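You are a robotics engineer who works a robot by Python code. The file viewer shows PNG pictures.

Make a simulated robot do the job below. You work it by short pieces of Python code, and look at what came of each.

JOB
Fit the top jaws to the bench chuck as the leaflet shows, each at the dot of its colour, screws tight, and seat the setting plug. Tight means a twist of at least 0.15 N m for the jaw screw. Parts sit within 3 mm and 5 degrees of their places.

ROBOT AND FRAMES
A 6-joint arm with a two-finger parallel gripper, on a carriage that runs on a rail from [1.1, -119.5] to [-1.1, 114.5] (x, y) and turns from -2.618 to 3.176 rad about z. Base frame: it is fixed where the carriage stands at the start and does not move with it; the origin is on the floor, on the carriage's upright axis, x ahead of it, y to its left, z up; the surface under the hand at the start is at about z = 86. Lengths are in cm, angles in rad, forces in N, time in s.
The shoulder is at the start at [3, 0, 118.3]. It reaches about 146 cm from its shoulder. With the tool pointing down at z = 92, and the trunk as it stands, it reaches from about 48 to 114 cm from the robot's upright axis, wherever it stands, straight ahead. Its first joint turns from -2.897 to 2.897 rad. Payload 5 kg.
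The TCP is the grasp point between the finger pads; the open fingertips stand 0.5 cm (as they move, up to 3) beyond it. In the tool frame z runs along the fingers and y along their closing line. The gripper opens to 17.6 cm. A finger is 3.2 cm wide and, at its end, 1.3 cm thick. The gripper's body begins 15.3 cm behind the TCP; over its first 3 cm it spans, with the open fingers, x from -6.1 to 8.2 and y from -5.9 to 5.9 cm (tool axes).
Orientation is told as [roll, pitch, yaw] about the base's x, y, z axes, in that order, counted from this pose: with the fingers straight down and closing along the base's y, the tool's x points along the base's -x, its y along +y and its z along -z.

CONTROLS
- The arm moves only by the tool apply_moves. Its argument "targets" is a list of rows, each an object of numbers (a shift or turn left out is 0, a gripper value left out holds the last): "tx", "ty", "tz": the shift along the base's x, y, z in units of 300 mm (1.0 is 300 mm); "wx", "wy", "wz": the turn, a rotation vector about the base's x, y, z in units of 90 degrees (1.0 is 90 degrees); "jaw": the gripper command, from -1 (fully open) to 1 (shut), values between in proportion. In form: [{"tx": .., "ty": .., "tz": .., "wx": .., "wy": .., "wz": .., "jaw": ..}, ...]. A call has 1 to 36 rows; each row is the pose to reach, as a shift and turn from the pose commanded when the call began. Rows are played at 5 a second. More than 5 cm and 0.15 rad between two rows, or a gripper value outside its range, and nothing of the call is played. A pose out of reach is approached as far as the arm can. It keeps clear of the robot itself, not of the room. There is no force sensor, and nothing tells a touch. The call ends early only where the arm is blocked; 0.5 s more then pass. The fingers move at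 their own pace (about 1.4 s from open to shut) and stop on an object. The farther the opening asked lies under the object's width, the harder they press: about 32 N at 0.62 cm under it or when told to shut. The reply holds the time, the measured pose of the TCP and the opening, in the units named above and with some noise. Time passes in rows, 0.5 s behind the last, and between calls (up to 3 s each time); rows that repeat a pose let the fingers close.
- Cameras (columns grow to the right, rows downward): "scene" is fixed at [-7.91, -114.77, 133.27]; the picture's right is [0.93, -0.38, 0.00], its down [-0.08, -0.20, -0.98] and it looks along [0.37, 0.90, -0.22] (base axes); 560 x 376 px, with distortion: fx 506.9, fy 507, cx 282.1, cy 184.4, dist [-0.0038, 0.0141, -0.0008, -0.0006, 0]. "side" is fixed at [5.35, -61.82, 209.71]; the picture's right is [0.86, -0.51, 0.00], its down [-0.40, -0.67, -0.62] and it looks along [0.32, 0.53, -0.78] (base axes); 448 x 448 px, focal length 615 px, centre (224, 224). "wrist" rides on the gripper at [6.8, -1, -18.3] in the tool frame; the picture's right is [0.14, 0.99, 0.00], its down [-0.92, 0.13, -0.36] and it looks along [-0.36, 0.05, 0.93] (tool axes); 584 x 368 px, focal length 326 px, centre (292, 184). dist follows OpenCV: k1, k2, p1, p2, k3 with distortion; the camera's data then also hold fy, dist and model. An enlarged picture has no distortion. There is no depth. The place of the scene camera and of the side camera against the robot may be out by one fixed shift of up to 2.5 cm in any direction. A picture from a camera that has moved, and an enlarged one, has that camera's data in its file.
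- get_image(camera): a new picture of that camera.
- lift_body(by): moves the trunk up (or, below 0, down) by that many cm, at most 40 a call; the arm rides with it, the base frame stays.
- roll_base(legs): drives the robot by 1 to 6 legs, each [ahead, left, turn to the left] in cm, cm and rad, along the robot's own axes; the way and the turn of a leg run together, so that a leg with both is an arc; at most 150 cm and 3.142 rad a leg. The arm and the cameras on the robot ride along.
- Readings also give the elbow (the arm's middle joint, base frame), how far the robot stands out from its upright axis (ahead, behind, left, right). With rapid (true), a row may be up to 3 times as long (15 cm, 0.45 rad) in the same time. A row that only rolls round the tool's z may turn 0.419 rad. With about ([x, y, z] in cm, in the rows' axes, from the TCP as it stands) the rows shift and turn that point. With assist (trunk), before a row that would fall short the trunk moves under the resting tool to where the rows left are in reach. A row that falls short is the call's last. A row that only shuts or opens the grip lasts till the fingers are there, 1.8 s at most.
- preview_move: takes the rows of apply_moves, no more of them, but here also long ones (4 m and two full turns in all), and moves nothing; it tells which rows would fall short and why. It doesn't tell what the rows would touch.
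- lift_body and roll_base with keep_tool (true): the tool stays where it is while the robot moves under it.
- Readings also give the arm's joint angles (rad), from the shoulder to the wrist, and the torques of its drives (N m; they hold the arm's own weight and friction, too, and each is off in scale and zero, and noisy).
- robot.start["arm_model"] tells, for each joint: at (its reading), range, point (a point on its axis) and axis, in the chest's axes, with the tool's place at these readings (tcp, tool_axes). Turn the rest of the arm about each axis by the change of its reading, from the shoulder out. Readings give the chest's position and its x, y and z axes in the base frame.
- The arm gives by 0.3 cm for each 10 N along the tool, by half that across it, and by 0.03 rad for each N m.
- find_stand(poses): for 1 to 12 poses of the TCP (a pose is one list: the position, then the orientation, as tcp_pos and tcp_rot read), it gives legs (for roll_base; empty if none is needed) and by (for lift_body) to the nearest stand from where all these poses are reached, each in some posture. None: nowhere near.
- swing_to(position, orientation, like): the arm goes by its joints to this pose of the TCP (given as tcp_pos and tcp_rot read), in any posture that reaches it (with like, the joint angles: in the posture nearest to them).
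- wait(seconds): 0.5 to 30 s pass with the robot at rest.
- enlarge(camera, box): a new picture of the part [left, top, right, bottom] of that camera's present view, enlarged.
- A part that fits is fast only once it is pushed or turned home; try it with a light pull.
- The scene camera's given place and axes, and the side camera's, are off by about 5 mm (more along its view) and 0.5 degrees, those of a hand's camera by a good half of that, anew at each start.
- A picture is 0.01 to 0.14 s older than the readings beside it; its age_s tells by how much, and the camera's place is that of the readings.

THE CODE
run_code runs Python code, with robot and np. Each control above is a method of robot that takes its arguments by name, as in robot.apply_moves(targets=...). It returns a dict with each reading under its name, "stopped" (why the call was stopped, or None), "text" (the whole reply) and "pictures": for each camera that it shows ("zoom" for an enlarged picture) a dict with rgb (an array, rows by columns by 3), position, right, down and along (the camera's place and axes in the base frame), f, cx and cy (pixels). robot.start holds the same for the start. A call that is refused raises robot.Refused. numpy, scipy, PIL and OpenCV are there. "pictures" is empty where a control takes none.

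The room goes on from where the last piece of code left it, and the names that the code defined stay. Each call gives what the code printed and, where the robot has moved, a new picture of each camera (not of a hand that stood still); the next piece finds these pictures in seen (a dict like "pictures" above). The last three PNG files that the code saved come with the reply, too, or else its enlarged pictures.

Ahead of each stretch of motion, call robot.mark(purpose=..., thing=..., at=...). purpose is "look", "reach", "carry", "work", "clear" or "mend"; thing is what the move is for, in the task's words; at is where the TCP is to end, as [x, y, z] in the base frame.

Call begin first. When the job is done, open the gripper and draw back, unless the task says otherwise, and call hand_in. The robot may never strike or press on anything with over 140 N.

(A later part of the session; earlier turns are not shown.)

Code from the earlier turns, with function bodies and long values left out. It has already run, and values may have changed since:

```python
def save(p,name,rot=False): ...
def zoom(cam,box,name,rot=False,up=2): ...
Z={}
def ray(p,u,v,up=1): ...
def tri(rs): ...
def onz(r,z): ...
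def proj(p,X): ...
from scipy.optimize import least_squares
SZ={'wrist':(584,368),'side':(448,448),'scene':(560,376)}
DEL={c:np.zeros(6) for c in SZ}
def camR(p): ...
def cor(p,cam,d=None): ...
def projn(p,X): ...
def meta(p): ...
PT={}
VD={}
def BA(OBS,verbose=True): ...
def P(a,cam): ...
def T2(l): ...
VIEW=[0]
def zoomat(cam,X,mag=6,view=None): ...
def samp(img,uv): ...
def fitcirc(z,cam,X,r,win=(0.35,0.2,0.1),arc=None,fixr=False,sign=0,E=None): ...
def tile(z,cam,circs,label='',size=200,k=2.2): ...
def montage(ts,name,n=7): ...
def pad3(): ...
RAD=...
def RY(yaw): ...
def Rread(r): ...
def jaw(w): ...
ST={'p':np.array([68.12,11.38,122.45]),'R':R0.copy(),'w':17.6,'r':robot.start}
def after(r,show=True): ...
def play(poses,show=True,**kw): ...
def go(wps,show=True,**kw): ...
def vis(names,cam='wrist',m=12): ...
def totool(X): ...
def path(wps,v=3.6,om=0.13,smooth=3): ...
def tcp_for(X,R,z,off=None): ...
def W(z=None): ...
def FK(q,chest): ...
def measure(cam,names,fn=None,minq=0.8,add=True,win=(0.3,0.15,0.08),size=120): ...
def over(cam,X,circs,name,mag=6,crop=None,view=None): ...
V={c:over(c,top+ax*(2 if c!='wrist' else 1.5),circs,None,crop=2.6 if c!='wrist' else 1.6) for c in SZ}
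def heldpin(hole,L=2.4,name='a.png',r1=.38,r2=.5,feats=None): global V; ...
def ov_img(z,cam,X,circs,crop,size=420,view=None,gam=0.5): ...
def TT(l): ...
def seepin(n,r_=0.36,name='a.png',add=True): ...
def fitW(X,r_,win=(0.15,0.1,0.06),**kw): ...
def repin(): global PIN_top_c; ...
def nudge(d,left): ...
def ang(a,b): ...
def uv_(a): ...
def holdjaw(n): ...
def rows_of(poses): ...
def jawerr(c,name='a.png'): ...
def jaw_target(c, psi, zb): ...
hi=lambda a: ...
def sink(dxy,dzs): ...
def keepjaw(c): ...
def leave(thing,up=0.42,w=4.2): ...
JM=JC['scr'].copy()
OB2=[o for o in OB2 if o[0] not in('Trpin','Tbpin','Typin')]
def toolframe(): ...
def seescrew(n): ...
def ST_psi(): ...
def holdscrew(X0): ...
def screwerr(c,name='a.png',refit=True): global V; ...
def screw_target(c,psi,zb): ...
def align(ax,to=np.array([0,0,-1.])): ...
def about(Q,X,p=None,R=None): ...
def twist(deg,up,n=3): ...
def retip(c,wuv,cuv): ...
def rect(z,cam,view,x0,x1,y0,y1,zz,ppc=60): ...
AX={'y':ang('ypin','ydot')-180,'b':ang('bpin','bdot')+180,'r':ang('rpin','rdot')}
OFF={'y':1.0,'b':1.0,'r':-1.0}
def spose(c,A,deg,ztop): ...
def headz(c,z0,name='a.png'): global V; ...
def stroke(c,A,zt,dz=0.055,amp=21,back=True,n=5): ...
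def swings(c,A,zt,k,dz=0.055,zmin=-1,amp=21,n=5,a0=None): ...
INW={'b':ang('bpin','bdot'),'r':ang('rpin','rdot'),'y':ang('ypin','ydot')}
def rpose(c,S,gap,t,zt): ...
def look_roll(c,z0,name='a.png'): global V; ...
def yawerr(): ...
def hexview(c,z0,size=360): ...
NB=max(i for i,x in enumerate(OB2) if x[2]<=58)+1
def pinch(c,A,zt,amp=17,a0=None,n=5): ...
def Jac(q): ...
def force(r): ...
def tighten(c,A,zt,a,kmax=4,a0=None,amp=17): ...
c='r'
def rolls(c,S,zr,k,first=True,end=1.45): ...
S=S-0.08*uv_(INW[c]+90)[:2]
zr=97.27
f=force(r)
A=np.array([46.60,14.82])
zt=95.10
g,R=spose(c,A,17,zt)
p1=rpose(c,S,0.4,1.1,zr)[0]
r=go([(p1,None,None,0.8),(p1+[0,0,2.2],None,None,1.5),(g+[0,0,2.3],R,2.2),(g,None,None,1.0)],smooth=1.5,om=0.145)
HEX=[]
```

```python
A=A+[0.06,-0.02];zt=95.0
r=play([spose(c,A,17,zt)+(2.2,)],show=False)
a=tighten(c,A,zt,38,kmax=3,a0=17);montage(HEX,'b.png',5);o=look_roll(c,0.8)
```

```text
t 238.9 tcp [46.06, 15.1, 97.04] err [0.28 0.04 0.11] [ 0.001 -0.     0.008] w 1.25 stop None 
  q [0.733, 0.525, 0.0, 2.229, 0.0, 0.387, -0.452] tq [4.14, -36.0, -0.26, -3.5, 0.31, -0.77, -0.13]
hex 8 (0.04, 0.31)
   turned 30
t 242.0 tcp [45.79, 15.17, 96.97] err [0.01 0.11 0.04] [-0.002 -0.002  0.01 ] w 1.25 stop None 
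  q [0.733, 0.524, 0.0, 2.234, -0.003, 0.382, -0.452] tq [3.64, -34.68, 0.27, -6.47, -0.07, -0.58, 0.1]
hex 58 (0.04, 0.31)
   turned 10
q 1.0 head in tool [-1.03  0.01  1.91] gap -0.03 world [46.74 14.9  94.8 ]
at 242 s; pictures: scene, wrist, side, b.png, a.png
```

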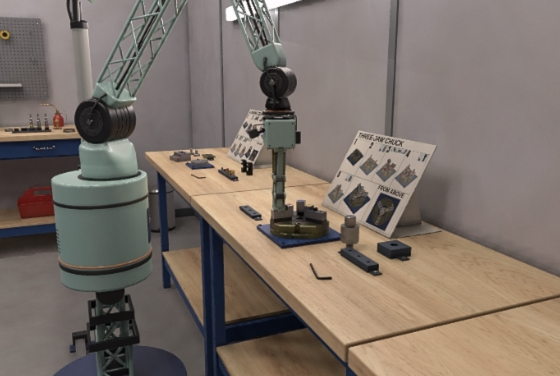

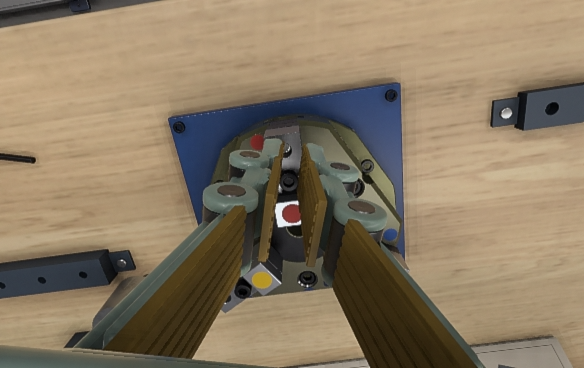

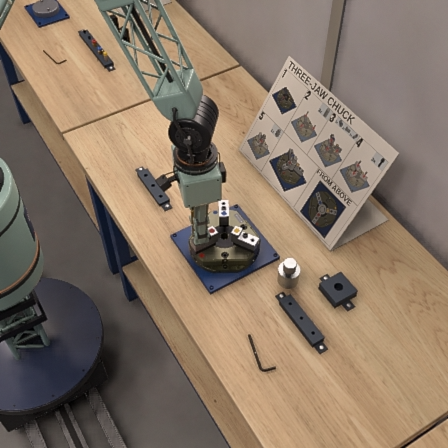

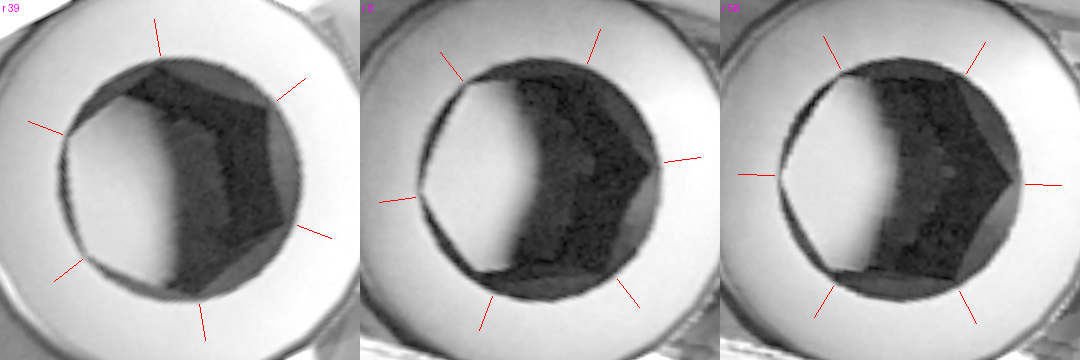

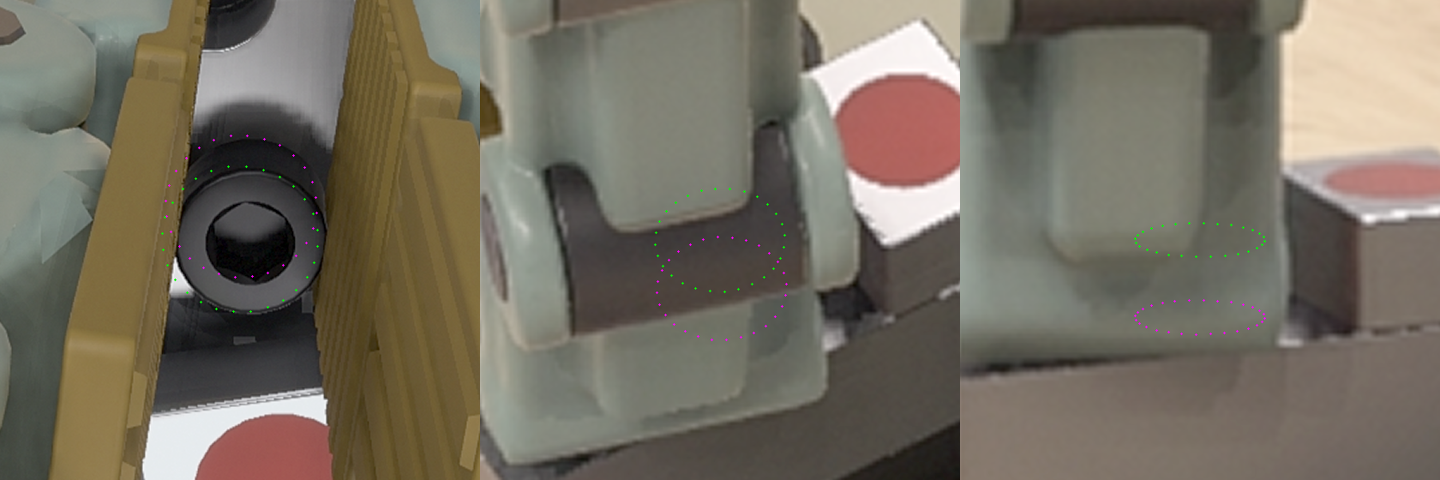

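```python
HEX=HEX[-1:]
a=tighten(c,A+[0.04,0],zt-0.03,58,kmax=1);montage(HEX,'b.png',5)
```

```text
t 245.4 tcp [45.85, 15.13, 97.03] err [0.03 0.07 0.13] [ 0.003 -0.001  0.005] w 1.25 stop None 
  q [0.733, 0.525, 0.0, 2.231, 0.0, 0.386, -0.452] tq [2.59, -33.87, 0.36, -8.64, 0.17, -0.96, -0.56]
hex 57 (0.04, 0.31)
   turned 1
at 245 s; pictures: scene, wrist, side, b.png
```

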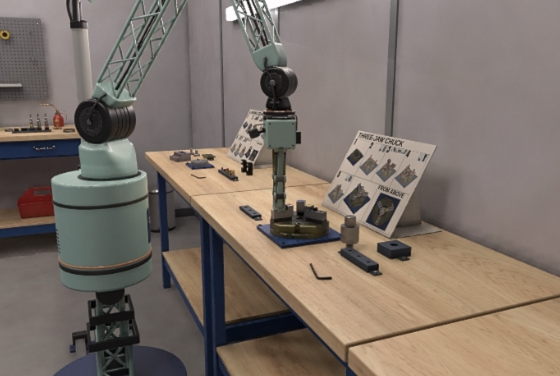

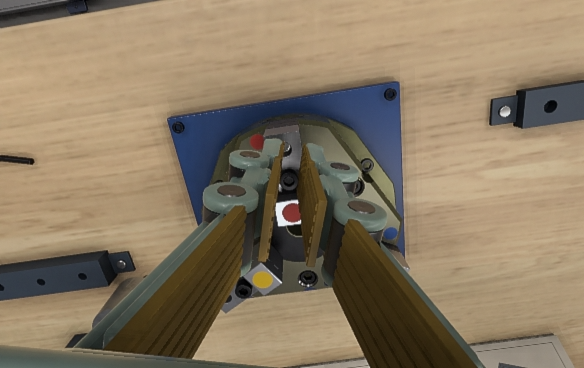

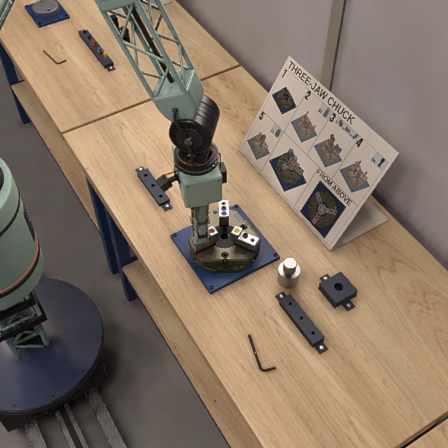

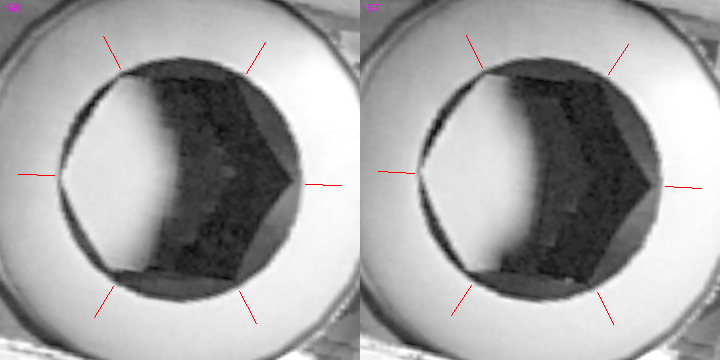

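```python
OBK=[x for x in OB2[:NB] if x[2]<=38 or x[0][0]!='T']
sd=BA(OBK)
for n in('rpin','ypin','bpin','rscr','yscr','bscr','cen','bd2'): print(n,PT[n].round(2))
ctr=np.mean([PT[n] for n in('rpin','ypin','bpin','rscr','yscr','bscr')],0);print(ctr)
PT['plug'],e=TT([('s_scr',588,90,0),('c_plug',337,113,0),('w_plug',691,161,0)]);print(PT['plug'],e)
X=PT['plug']
zs=zoomat('side',X-[0,0,3]);Y,rr,q=fitcirc(zs,'side',X,1.35,(0.25,0.12,0.06));print(Y,rr,q)
circs=[(X,1.45),(X-[0,0,2.6],2.45),(X-[0,0,7.5],2.45),(X-[0,0,9.55],1.0)]
ims=[over(cam,X-[0,0,4.8],circs,None,crop=5.6,mag=5)[0] for cam in('side','scene')]
Xc=np.array([ctr[0],ctr[1],PT['bd2'][2]]);z=Z['s_chuck'];Y,rr,q=fitcirc(z,'side',Xc,1.05,(0.2,0.1,0.05));print('bore',Y,rr,q)
ims.append(ov_img(z,'side',Xc,[(Xc,1.05)],2.0,560));montage(ims,'a.png',3)
```

```text
rms 0.37 worst [('Jbp', 'scene', 0, np.float64(1.4)), ('R1', 'wrist', 57, np.float64(1.2)), ('R1', 'wrist', 56, np.float64(1.1)), ('R2', 'wrist', 57, np.float64(1.1))]
wrist [ 0.      0.005   0.0018 -0.0292  0.1014  0.014 ] [0.0004 0.0004 0.0006 0.0112 0.1029 0.2626]
side [-0.0001 -0.0022 -0.0026  1.0654  0.6139 -1.1683] [0.0008 0.0009 0.0007 0.1366 0.2131 0.2422]
scene [ 0.0004  0.0058  0.0001  0.8122  0.2863 -1.4822] [0.0009 0.0009 0.0012 0.1463 0.3063 0.1699]
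rpin [44.7  14.8  92.21]
ypin [56.16  8.34 92.2 ]
bpin [56.03 21.49 92.21]
rscr [46.69 14.82 92.21]
yscr [55.15 10.06 92.2 ]
bscr [55.05 19.75 92.21]
cen [52.4  14.95 93.54]
bd2 [54.21 22.53 91.01]
[52.29623798 14.87639909 92.20453834]
[59.47839198 -2.25632688 95.46605366] [0.02, 0.03, 0.02]
[59.49832443 -2.23252809 95.46605366] 1.4056139549789395 1.0
bore [52.30059545 14.88491875 91.01144054] 0.9871063603032547 0.7222222222222222
at 245 s; pictures: a.png
```

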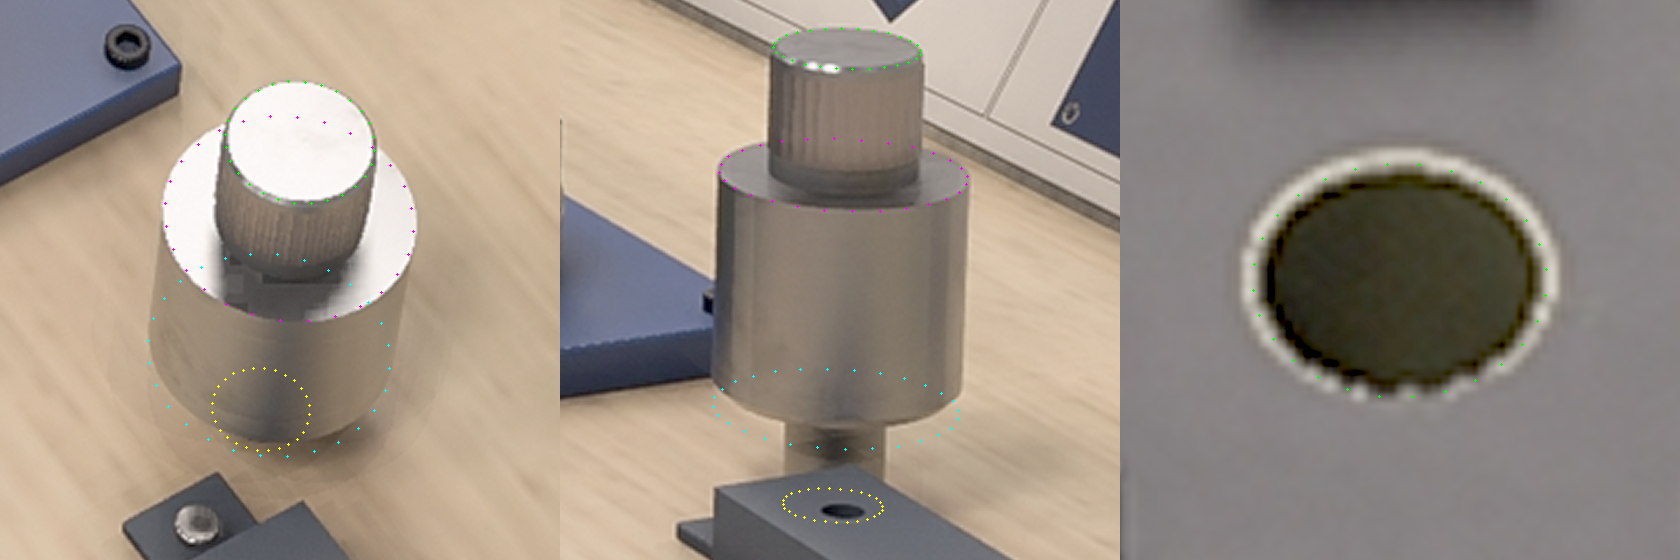

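```python
PT['plug']=np.array([59.49,-2.24,95.47]);CT=np.array([ctr[0],ctr[1],91.03])
robot.mark(purpose='clear',thing='red jaw screw',at=(ST['p']+[0,0,3]).round(1).tolist())
p0=ST['p']+[0,0,0.1];play([(p0,ST['R'],2.2)],show=False)
R=ST['R'];g=np.array([59.49-0.1,-2.24-0.03,96.3])
robot.mark(purpose='reach',thing='setting plug',at=g.round(1).tolist())
r=go([(p0+[0,0,3.2],None,None,1.8),(g+[0,0,4.6],R,5.0),(g,None,None,1.5)],smooth=2)
def pnp(names):
    # pose of the hand camera from fixed marks only
    L=[]
    for n in vis(names):
        z=zoomat('wrist',PT[n],mag=5);X,rr,q=fitcirc(z,'wrist',PT[n],RADX[n],(0.3,0.15,0.08))
        if q>=.85 and abs(rr-RADX[n])<.05: L.append((n,z,projn(cor(z,'wrist'),X)[0]))
    f=lambda d:np.concatenate([(projn(cor(z,'wrist',DEL['wrist']+d),PT[n])[0]-uv)/.5 for n,z,uv in L]+[d/np.array([.001]*3+[.04]*3)])
    s=least_squares(f,np.zeros(6),loss='soft_l1',f_scale=2);VD[VIEW[0]]=s.x;print('pnp',[l[0] for l in L],s.x.round(3))
RADX=dict(RAD);RADX.update(Trdot=.74,Tbdot=.74,Tydot=.74,H1=.555,H2=.555,H3=.555);RADX.pop('cen',None)
pnp(['R1','R2','R3','Q','rd2','yd2','bd2'])
X,rr,q=fitW(PT['plug'],1.41,(0.3,0.12,0.06));pc,Rc=toolframe();o=ST['R'].T@(X-(pc+Rc@JM));print(X.round(2),rr,q,'vs mid',o.round(2))
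montage([over(cam,X,[(X,rr)],None,crop=3.6,mag=4)[0].resize((480,480)) for cam in SZ],'a.png',3)
```

```text
t 249.2 tcp [59.5, -2.25, 96.25] err [ 0.11  0.02 -0.05] [0.001 0.002 0.003] w 4.96 stop None 
  q [0.78, 0.738, 0.0, 1.721, -0.002, 0.682, -0.494] tq [2.72, -51.34, -0.22, -8.84, -0.05, -0.09, -0.33]
pnp ['R1', 'R2', 'R3'] [ 0.    -0.     0.    -0.008 -0.019 -0.025]
[59.5  -2.25 95.47] 1.4022266998091384 1.0 vs mid [ 0.    0.06 -0.24]
at 249 s; pictures: scene, wrist, side, a.png
```

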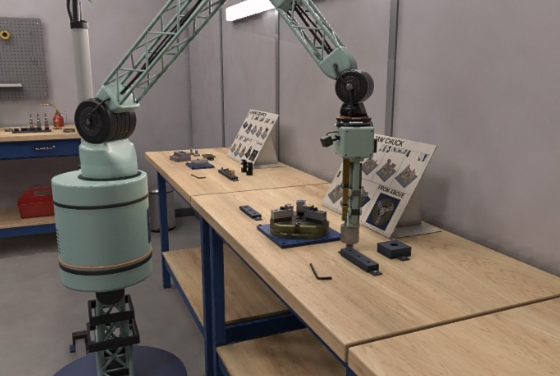

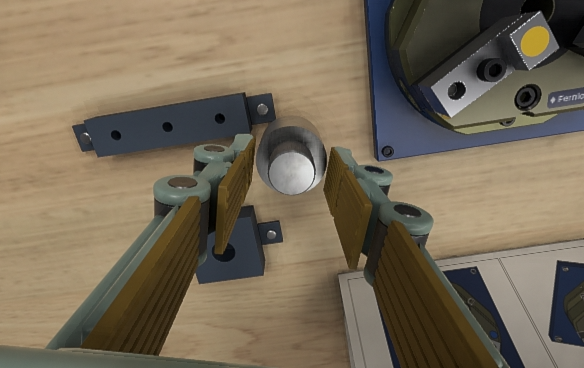

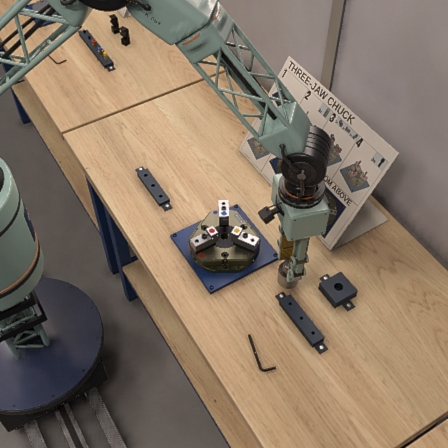

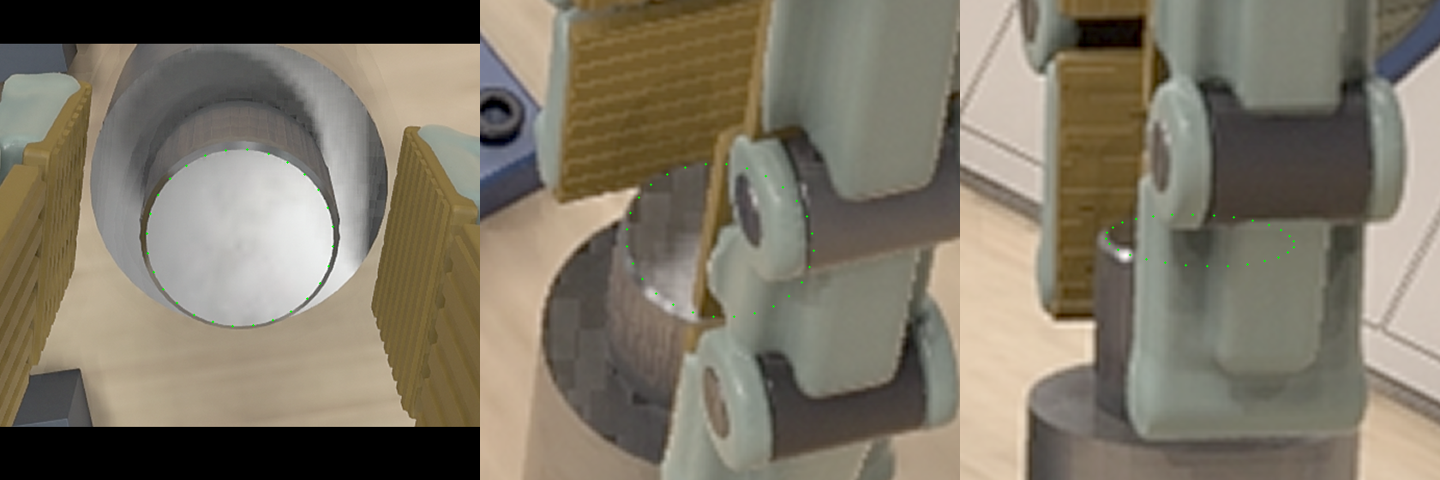

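```python
ts=[]
for c in 'ryb':
    u=uv_(INW[c]);Xd=PT[c+'scr']+2.12*u+[0,0,3.42]
    z=zoomat('side',Xd);Y,rr,q=fitcirc(z,'side',Xd,.74,(0.2,0.1,0.05));d=Y-Xd
    Xp=PT[c+'pin']+[0,0,2.2];z=zoomat('side',Xp);Y2,r2,q2=fitcirc(z,'side',Xp,.53,(0.15,0.08,0.05));d2=Y2-Xp
    n_=uv_(INW[c]+90);print(c,'dot along/across',(d@u).round(3),(d@n_).round(3),q,'pin hole',(d2@u).round(3),(d2@n_).round(3),q2,'angle',np.degrees((d-d2)@n_/4.12).round(2))
    PT['T'+c+'dot']=Y
    X=PT[c+'scr']+[0,0,3.0]
    ts.append(over('scene',X,[(X,.65),(X-[0,0,.8],.65)],None,crop=2.2)[0].resize((420,420)))
for c in 'ryb':
    X=PT[c+'scr']+[0,0,3.0];ts.append(over('side',X,[(X,.65),(X-[0,0,.8],.65)],None,crop=2.2)[0].resize((420,420)))
montage(ts,'a.png',3)
```

```text
r dot along/across 0.008 -0.047 0.9722222222222222 pin hole 0.008 -0.026 0.9305555555555556 angle -0.29
y dot along/across 0.016 0.168 1.0 pin hole 0.011 0.076 0.9444444444444444 angle 1.28
b dot along/across 0.032 -0.042 0.9722222222222222 pin hole 0.023 -0.051 0.9444444444444444 angle 0.12
at 249 s; pictures: a.png
```

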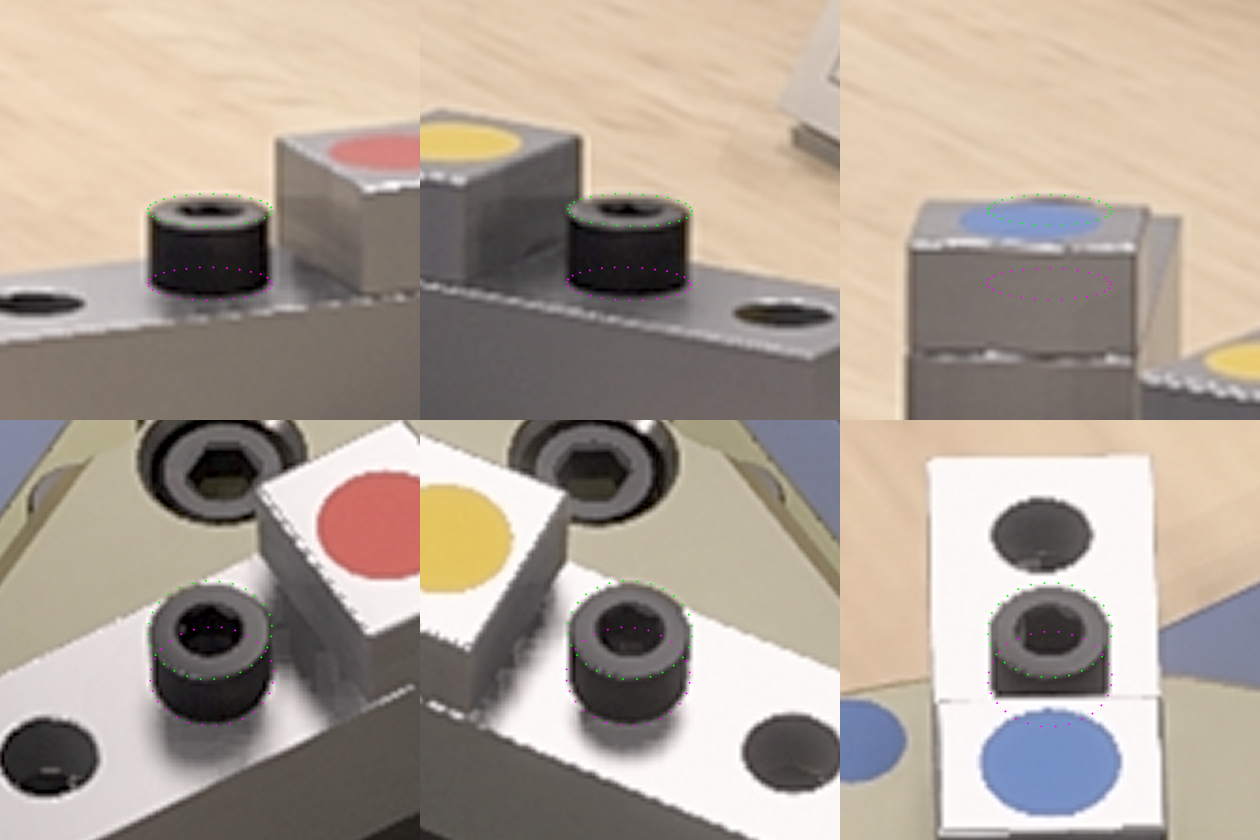

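```python
R=ST['R'];g=ST['p']+R@np.array([0,0.03,0]);tq0=np.array(ST['r']['joint torques'])
r=play([(g,R,3.6),(g,R,3.1),(g,R,2.0)])
pnp(['R1','R2','R3','Q']);X,rr,q=fitW(PT['plug'],1.40,(0.2,0.1,0.05));pc,Rc=toolframe();print(X.round(2),rr,q)
PL={'top':Rc.T@(X-pc),'ax':Rc.T@np.array([0,0,-1.])}
off=X-ST['p'];print(off)
# hover: body's lower edge 0.8 cm over the steps
g=np.array([CT[0]-0.1,CT[1]-0.02,95.62+0.8+7.02-off[2]+0.25])
robot.mark(purpose='carry',thing='setting plug',at=[g[0],g[1],98.05-off[2]])
p0=ST['p'].copy()
r=go([(p0+[0,0,3],None,None,1.5),(p0+[-0.3,0.6,11.6],None,None,3),([g[0],g[1],p0[2]+11.4],None,None,3),(g,None,None,1.2)],smooth=2.5)
def plugerr(name='a.png'):
    global V
    pnp(['R1','R2','R3','H1','H2','H3','rd2','yd2','bd2','Trdot','Tbdot','Tydot','Q'])
    pc,Rc=toolframe();top=pc+Rc@PL['top'];ax=Rc@PL['ax']
    X,rr,q=fitW(top,1.40,(0.15,0.08,0.05));print('slip',(X-top).round(3),round(rr,3),q)
    d=top+7.02*ax-CT;print('ax',ax.round(3),'body bottom - seat',d.round(3))
    circs=[(top+2.57*ax,2.48),(top+7.02*ax,2.48),(top+9.3*ax,1.0),(np.array([*CT[:2],95.6]),2.6)]
    V={cam:over(cam,top+ax*(6 if cam!='wrist' else 3),circs,None,crop=5.0 if cam!='wrist' else 3.4,mag=5 if cam!='wrist' else 3) for cam in SZ};montage([V[k][0] for k in SZ],name,3);return d
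d=plugerr()
```

```text
t 250.8 tcp [59.57, -2.17, 96.39] err [0.17 0.07 0.09] [0.    0.001 0.003] w 3.0 stop None 
  q [0.778, 0.738, 0.0, 1.723, 0.0, 0.681, -0.494] tq [3.35, -50.06, -0.61, -10.81, -0.1, -0.19, -0.21]
pnp ['R1', 'R2', 'R3'] [-0.001  0.    -0.     0.033  0.039 -0.013]
[59.53 -2.23 95.47] 1.4030824449066082 0.9861111111111112
[ 0.1348532  0.0113749 -0.83     ]
t 254.4 tcp [52.46, 14.86, 104.59] err [0.26 0.   0.07] [0.    0.001 0.003] w 3.0 stop None 
  q [0.667, 0.468, 0.0, 2.075, -0.002, 0.597, -0.38] tq [2.55, -42.16, -0.04, -9.82, 0.26, -0.07, -0.37]
pnp ['R1', 'R2', 'R3', 'H2', 'H3', 'Trdot'] [-0.001  0.    -0.001  0.029 -0.003 -0.058]
slip [0.001 0.    0.   ] 1.405 1.0
ax [ 0.    -0.002 -1.   ] body bottom - seat [ 0.12  -0.125  5.57 ]
at 254 s; pictures: scene, wrist, side, a.png
```

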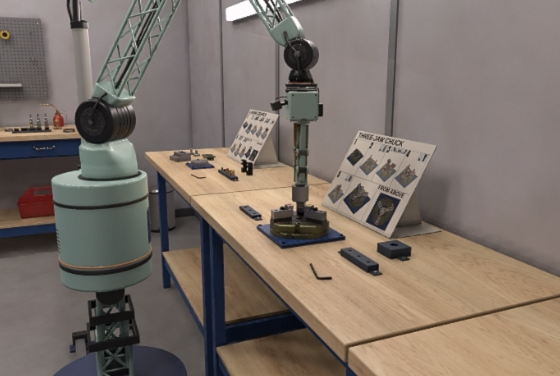

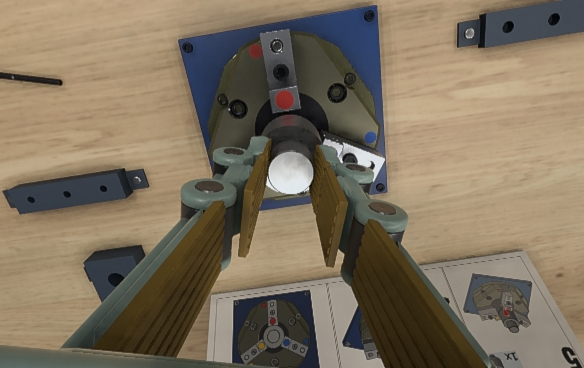

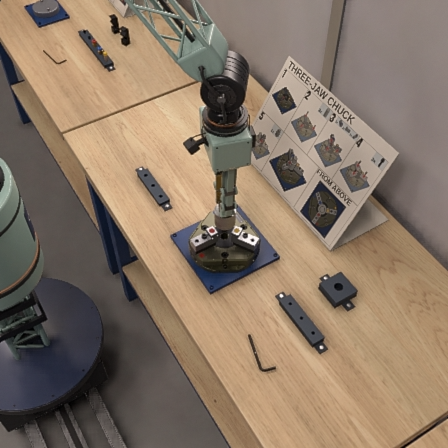

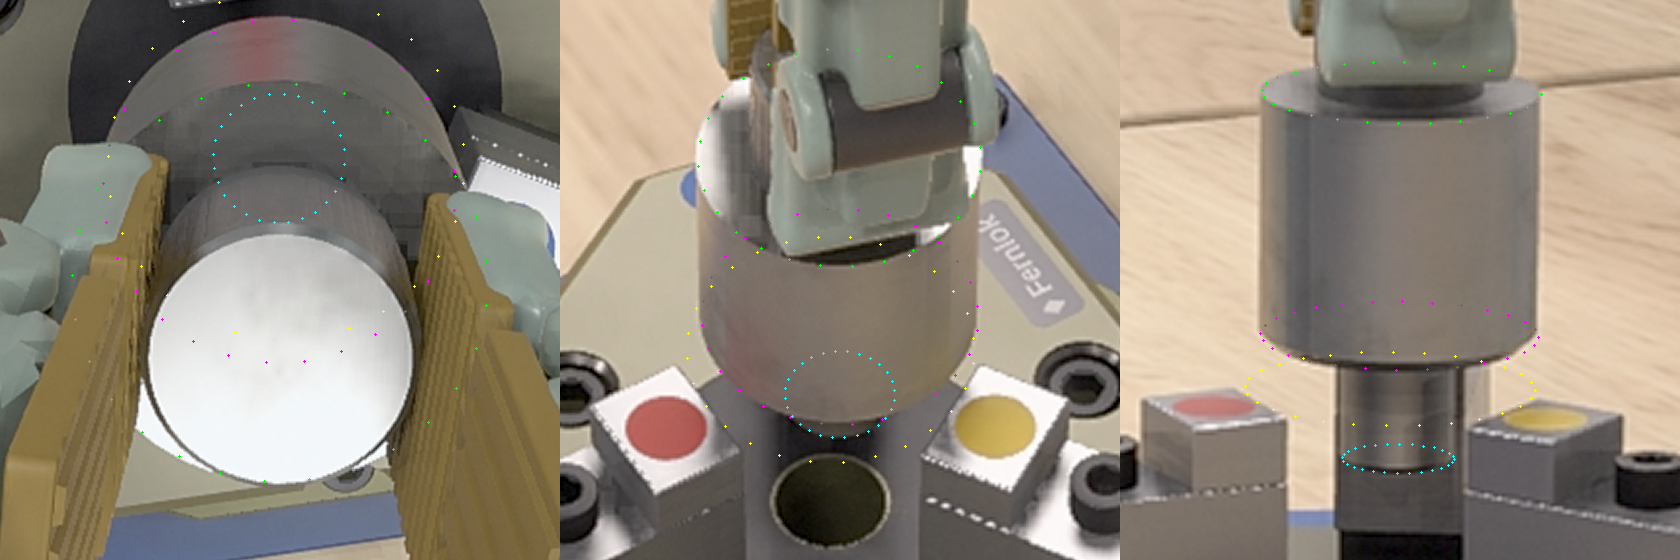

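```python
r=nudge([0.085,-0.09,5.57],4.8)
d=plugerr()
```

```text
t 255.2 tcp [52.21, 15.0, 103.77] err [0.1  0.05 0.02] [0.    0.001 0.003] w 3.0 stop None 
  q [0.668, 0.475, 0.0, 2.087, -0.002, 0.579, -0.382] tq [2.3, -40.35, -0.22, -11.08, 0.09, 0.02, -0.13]
pnp ['R1', 'R2', 'R3', 'H2', 'H3', 'Trdot'] [-0.    -0.    -0.001  0.136 -0.011  0.029]
slip [0.002 0.001 0.   ] 1.405 0.9861111111111112
ax [ 0.001 -0.001 -1.   ] body bottom - seat [-0.209  0.     4.819]
at 255 s; pictures: scene, wrist, side, a.png
```

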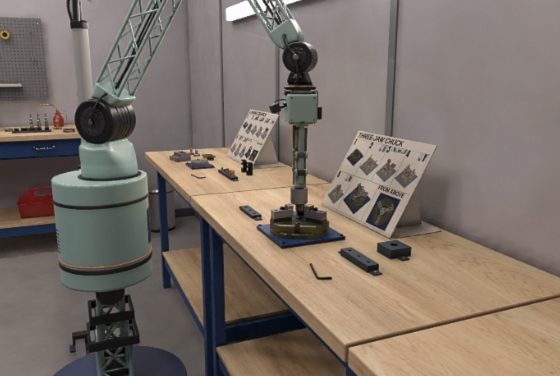

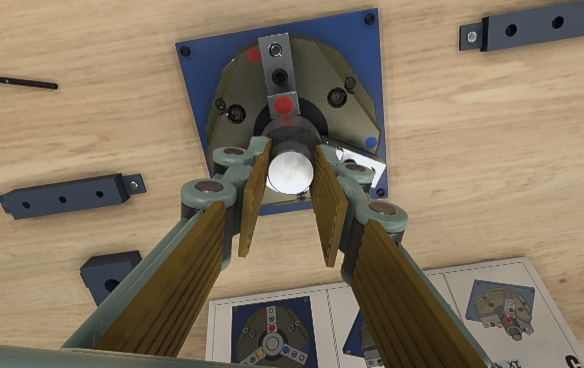

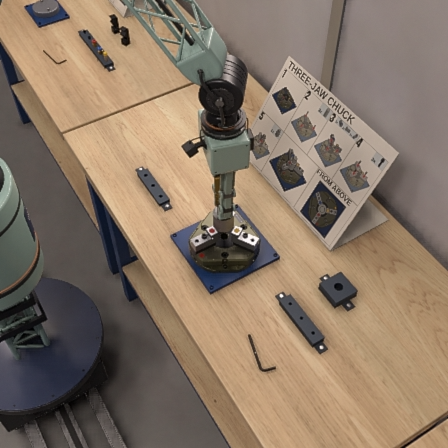

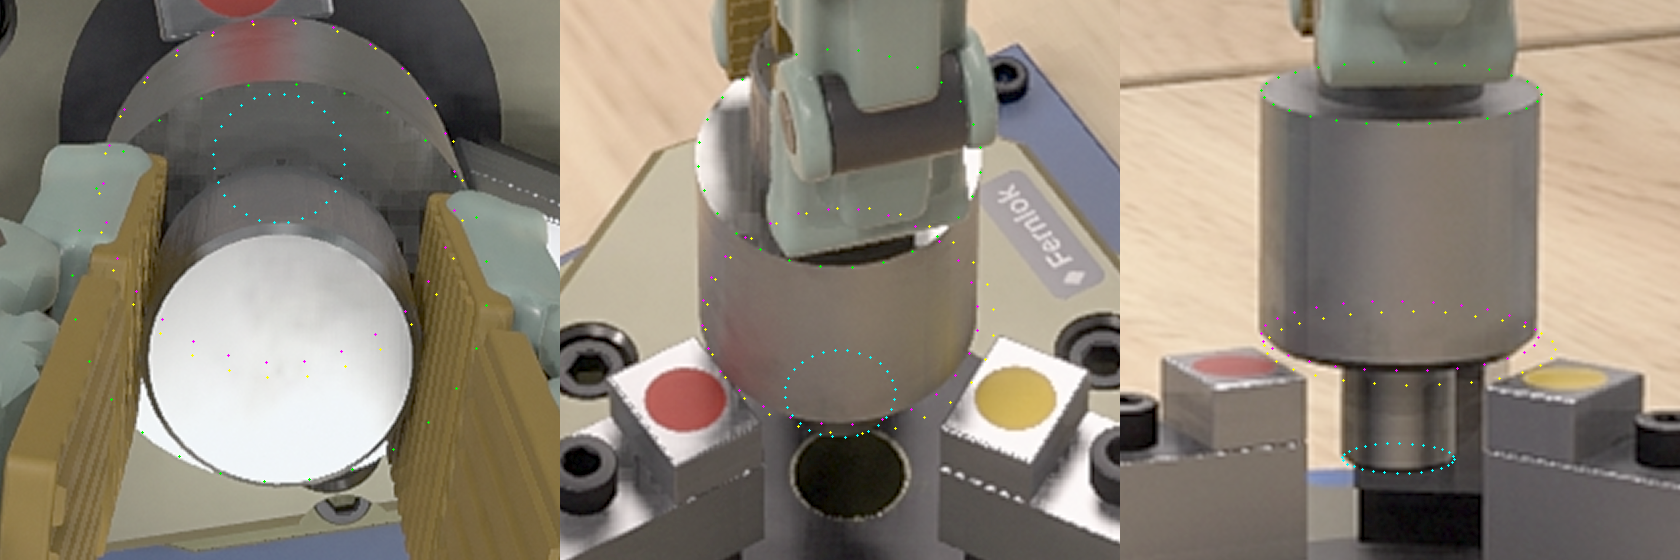

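```python
r=nudge([-0.17,0.0,4.82],4.72)
d=plugerr()
```

```text
t 255.9 tcp [52.39, 14.87, 103.58] err [ 0.11 -0.08 -0.07] [0.001 0.002 0.003] w 3.0 stop None 
  q [0.667, 0.48, 0.0, 2.084, -0.002, 0.579, -0.379] tq [2.82, -40.86, -0.27, -11.15, 0.01, -0.12, -0.49]
pnp ['R1', 'R2', 'R3', 'H2', 'H3', 'Trdot'] [-0.001 -0.001  0.     0.129 -0.019 -0.163]
slip [0.002 0.    0.   ] 1.405 0.9861111111111112
ax [-0.    -0.001 -1.   ] body bottom - seat [ 0.092 -0.04   4.637]
at 256 s; pictures: scene, wrist, side, a.png
```

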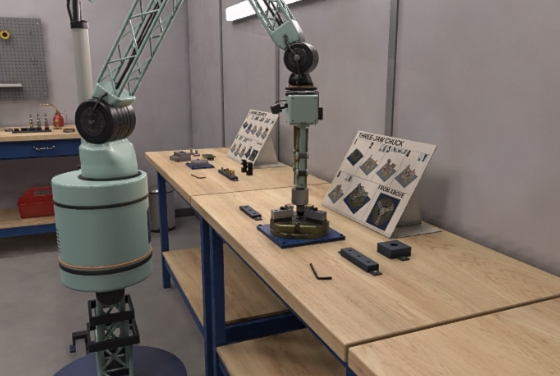

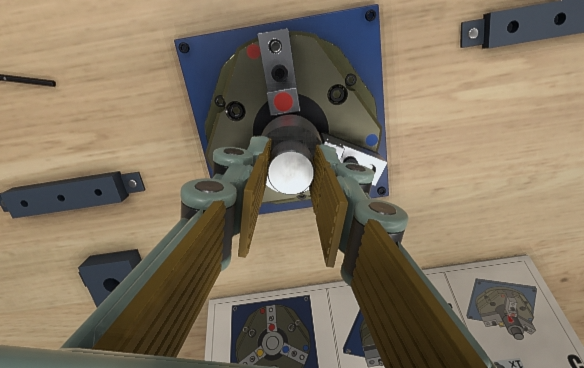

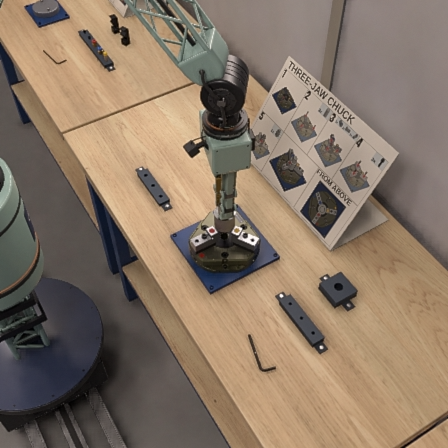

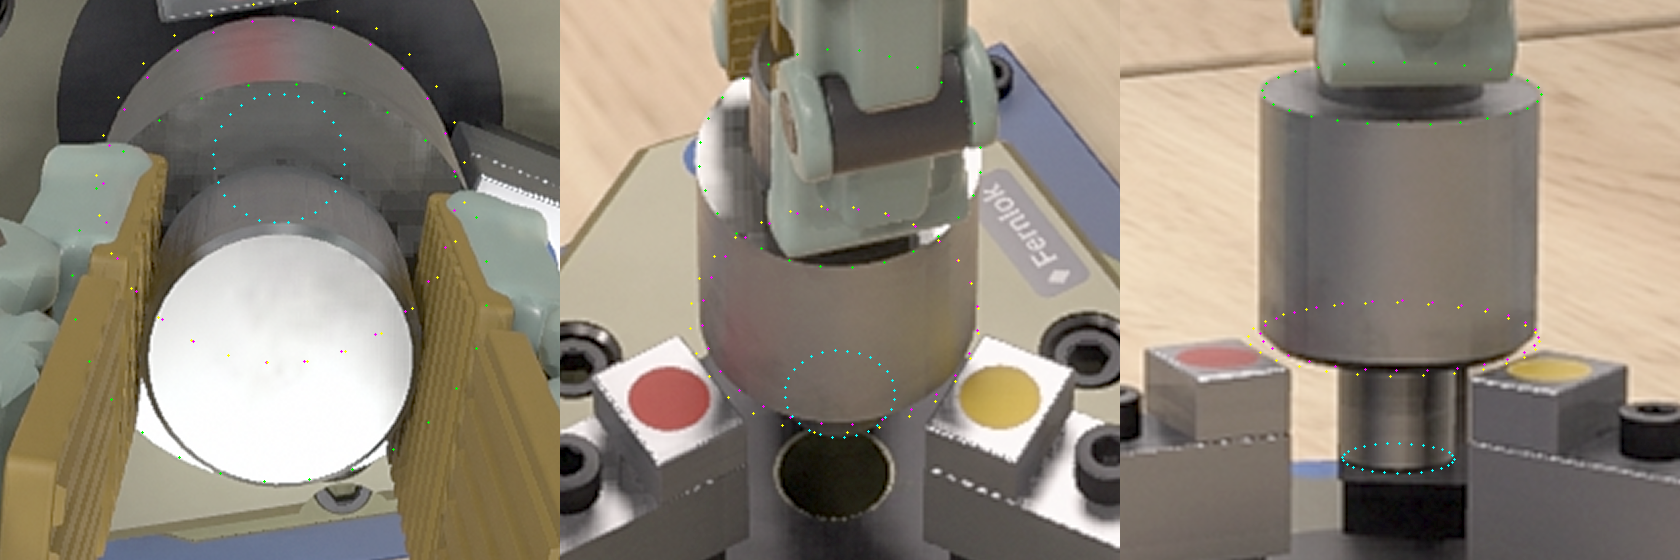

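```python
r=sink([-0.04,0.02],(0.2,0.45,0.7))
d=plugerr()
```

```text
t 256.7 tcp [52.44, 15.07, 102.97] err [0.2  0.1  0.02] [0.    0.001 0.003] w 3.0 stop None 
  q [0.667, 0.487, 0.0, 2.089, -0.002, 0.564, -0.38] tq [4.14, -42.52, -0.22, -9.5, 0.03, 0.47, -0.11]
pnp ['R1', 'R2', 'R3', 'H2', 'H3', 'Trdot'] [-0.     0.001 -0.002 -0.008  0.002  0.124]
slip [0.    0.002 0.   ] 1.405 0.9861111111111112
ax [ 0.001 -0.002 -1.   ] body bottom - seat [-0.005 -0.006  3.995]
at 257 s; pictures: scene, wrist, side, a.png
```

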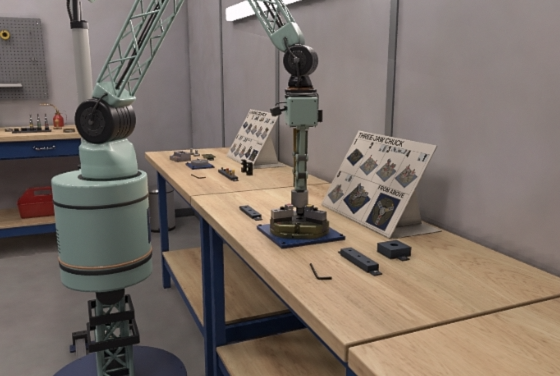

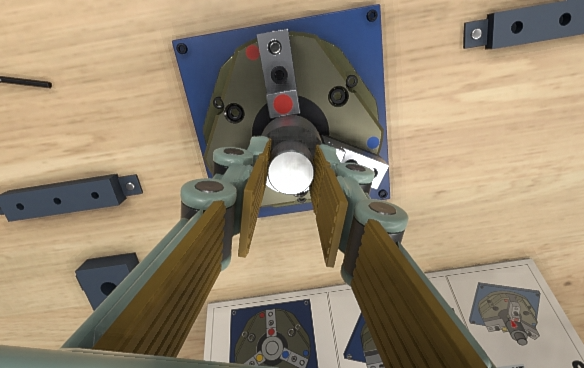

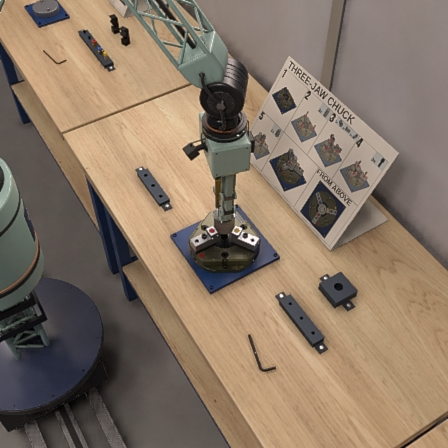

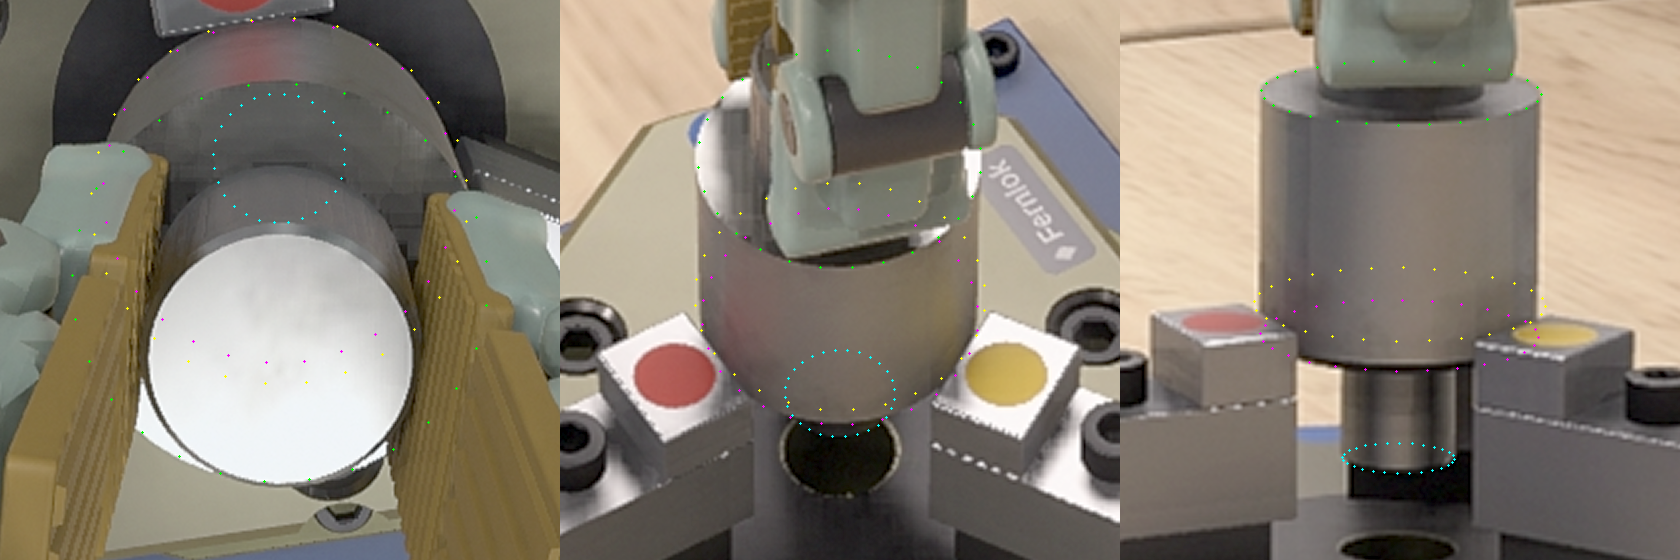

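```python
r=sink([0,0],(0.5,1.0,1.4,1.75,2.1));print(force(r).round(1))
d=plugerr()
```

```text
t 258.0 tcp [52.49, 15.05, 100.99] err [0.25 0.08 0.14] [-0.001  0.001  0.003] w 3.0 stop None 
  q [0.665, 0.515, 0.0, 2.101, -0.003, 0.525, -0.379] tq [2.78, -43.21, 1.35, -8.77, 0.28, 0.04, -0.29]
[  1.2  -0.1 -11.5]
pnp ['R1', 'R2', 'H3', 'Trdot'] [-0.001 -0.     0.001 -0.003  0.132  0.023]
slip [-0.003  0.002  0.   ] 1.405 0.9861111111111112
ax [ 0.    -0.002 -1.   ] body bottom - seat [ 0.044 -0.001  1.915]
at 258 s; pictures: scene, wrist, side, a.png
```

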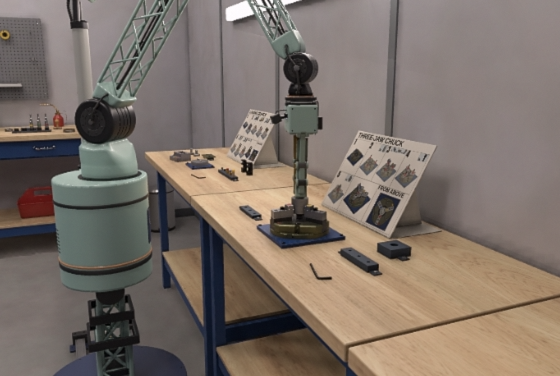

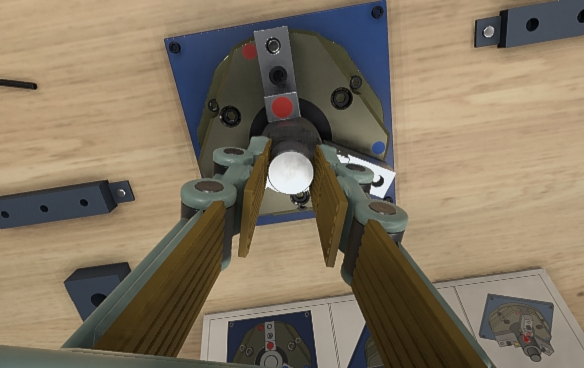

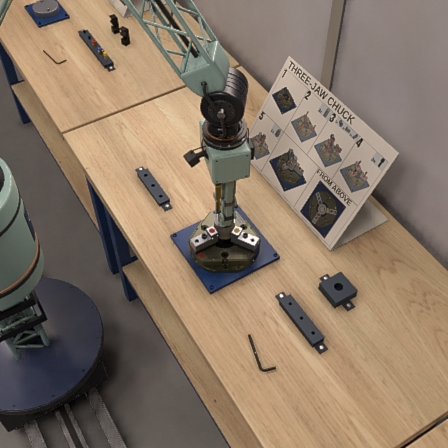

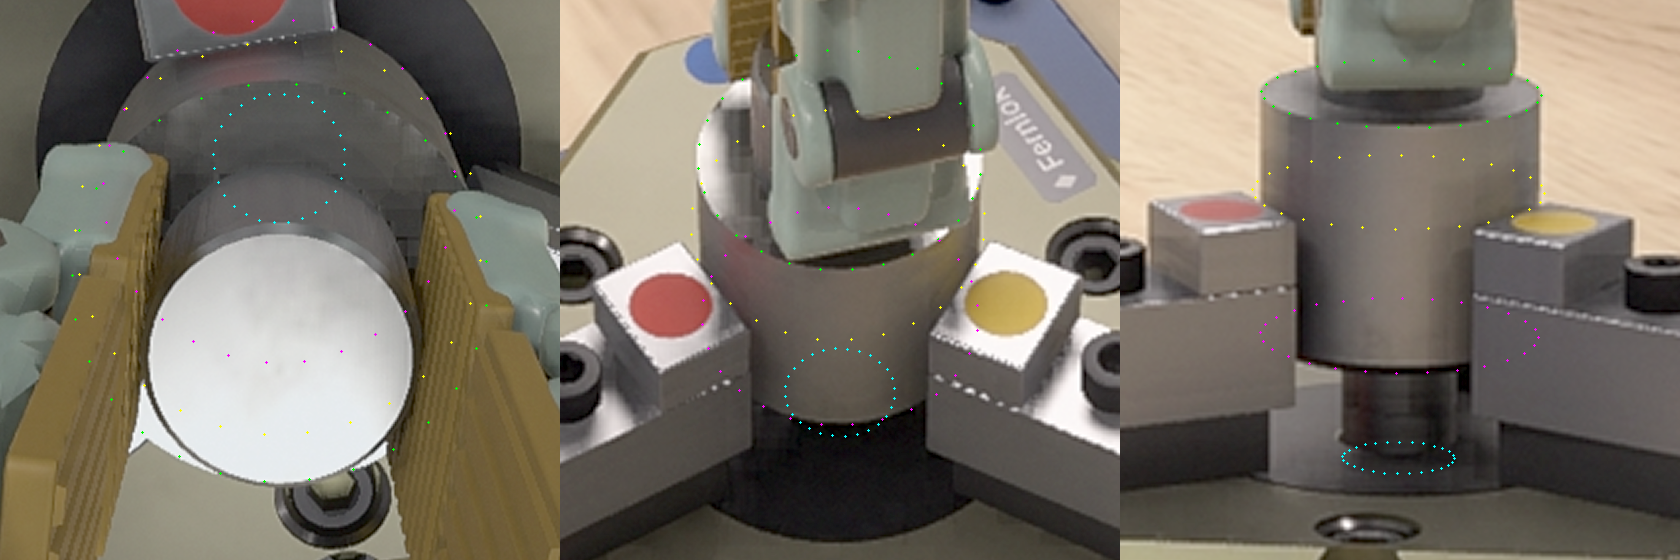

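```python
tq0=np.array(ST['r']['joint torques'])
r=sink([-0.02,0],(0.5,1.1,1.6,1.95,2.25,2.55));print(force(r).round(1))
d=plugerr()
```

```text
t 259.4 tcp [52.36, 14.95, 99.15] err [ 0.14 -0.02  0.85] [0.002 0.    0.003] w 3.0 stop None 
  q [0.668, 0.541, 0.0, 2.108, 0.003, 0.494, -0.386] tq [4.23, -31.54, 0.68, -4.38, 0.03, -1.31, -0.23]
[  1.1  -3.4 -20.3]
pnp ['R1', 'R2', 'H3', 'Trdot'] [-0.001 -0.002  0.    -0.002  0.078 -0.033]
slip [-0.002 -0.003  0.   ] 1.406 0.9861111111111112
ax [ 0.002  0.001 -1.   ] body bottom - seat [0.005 0.038 0.102]
at 259 s; pictures: scene, wrist, side, a.png
```

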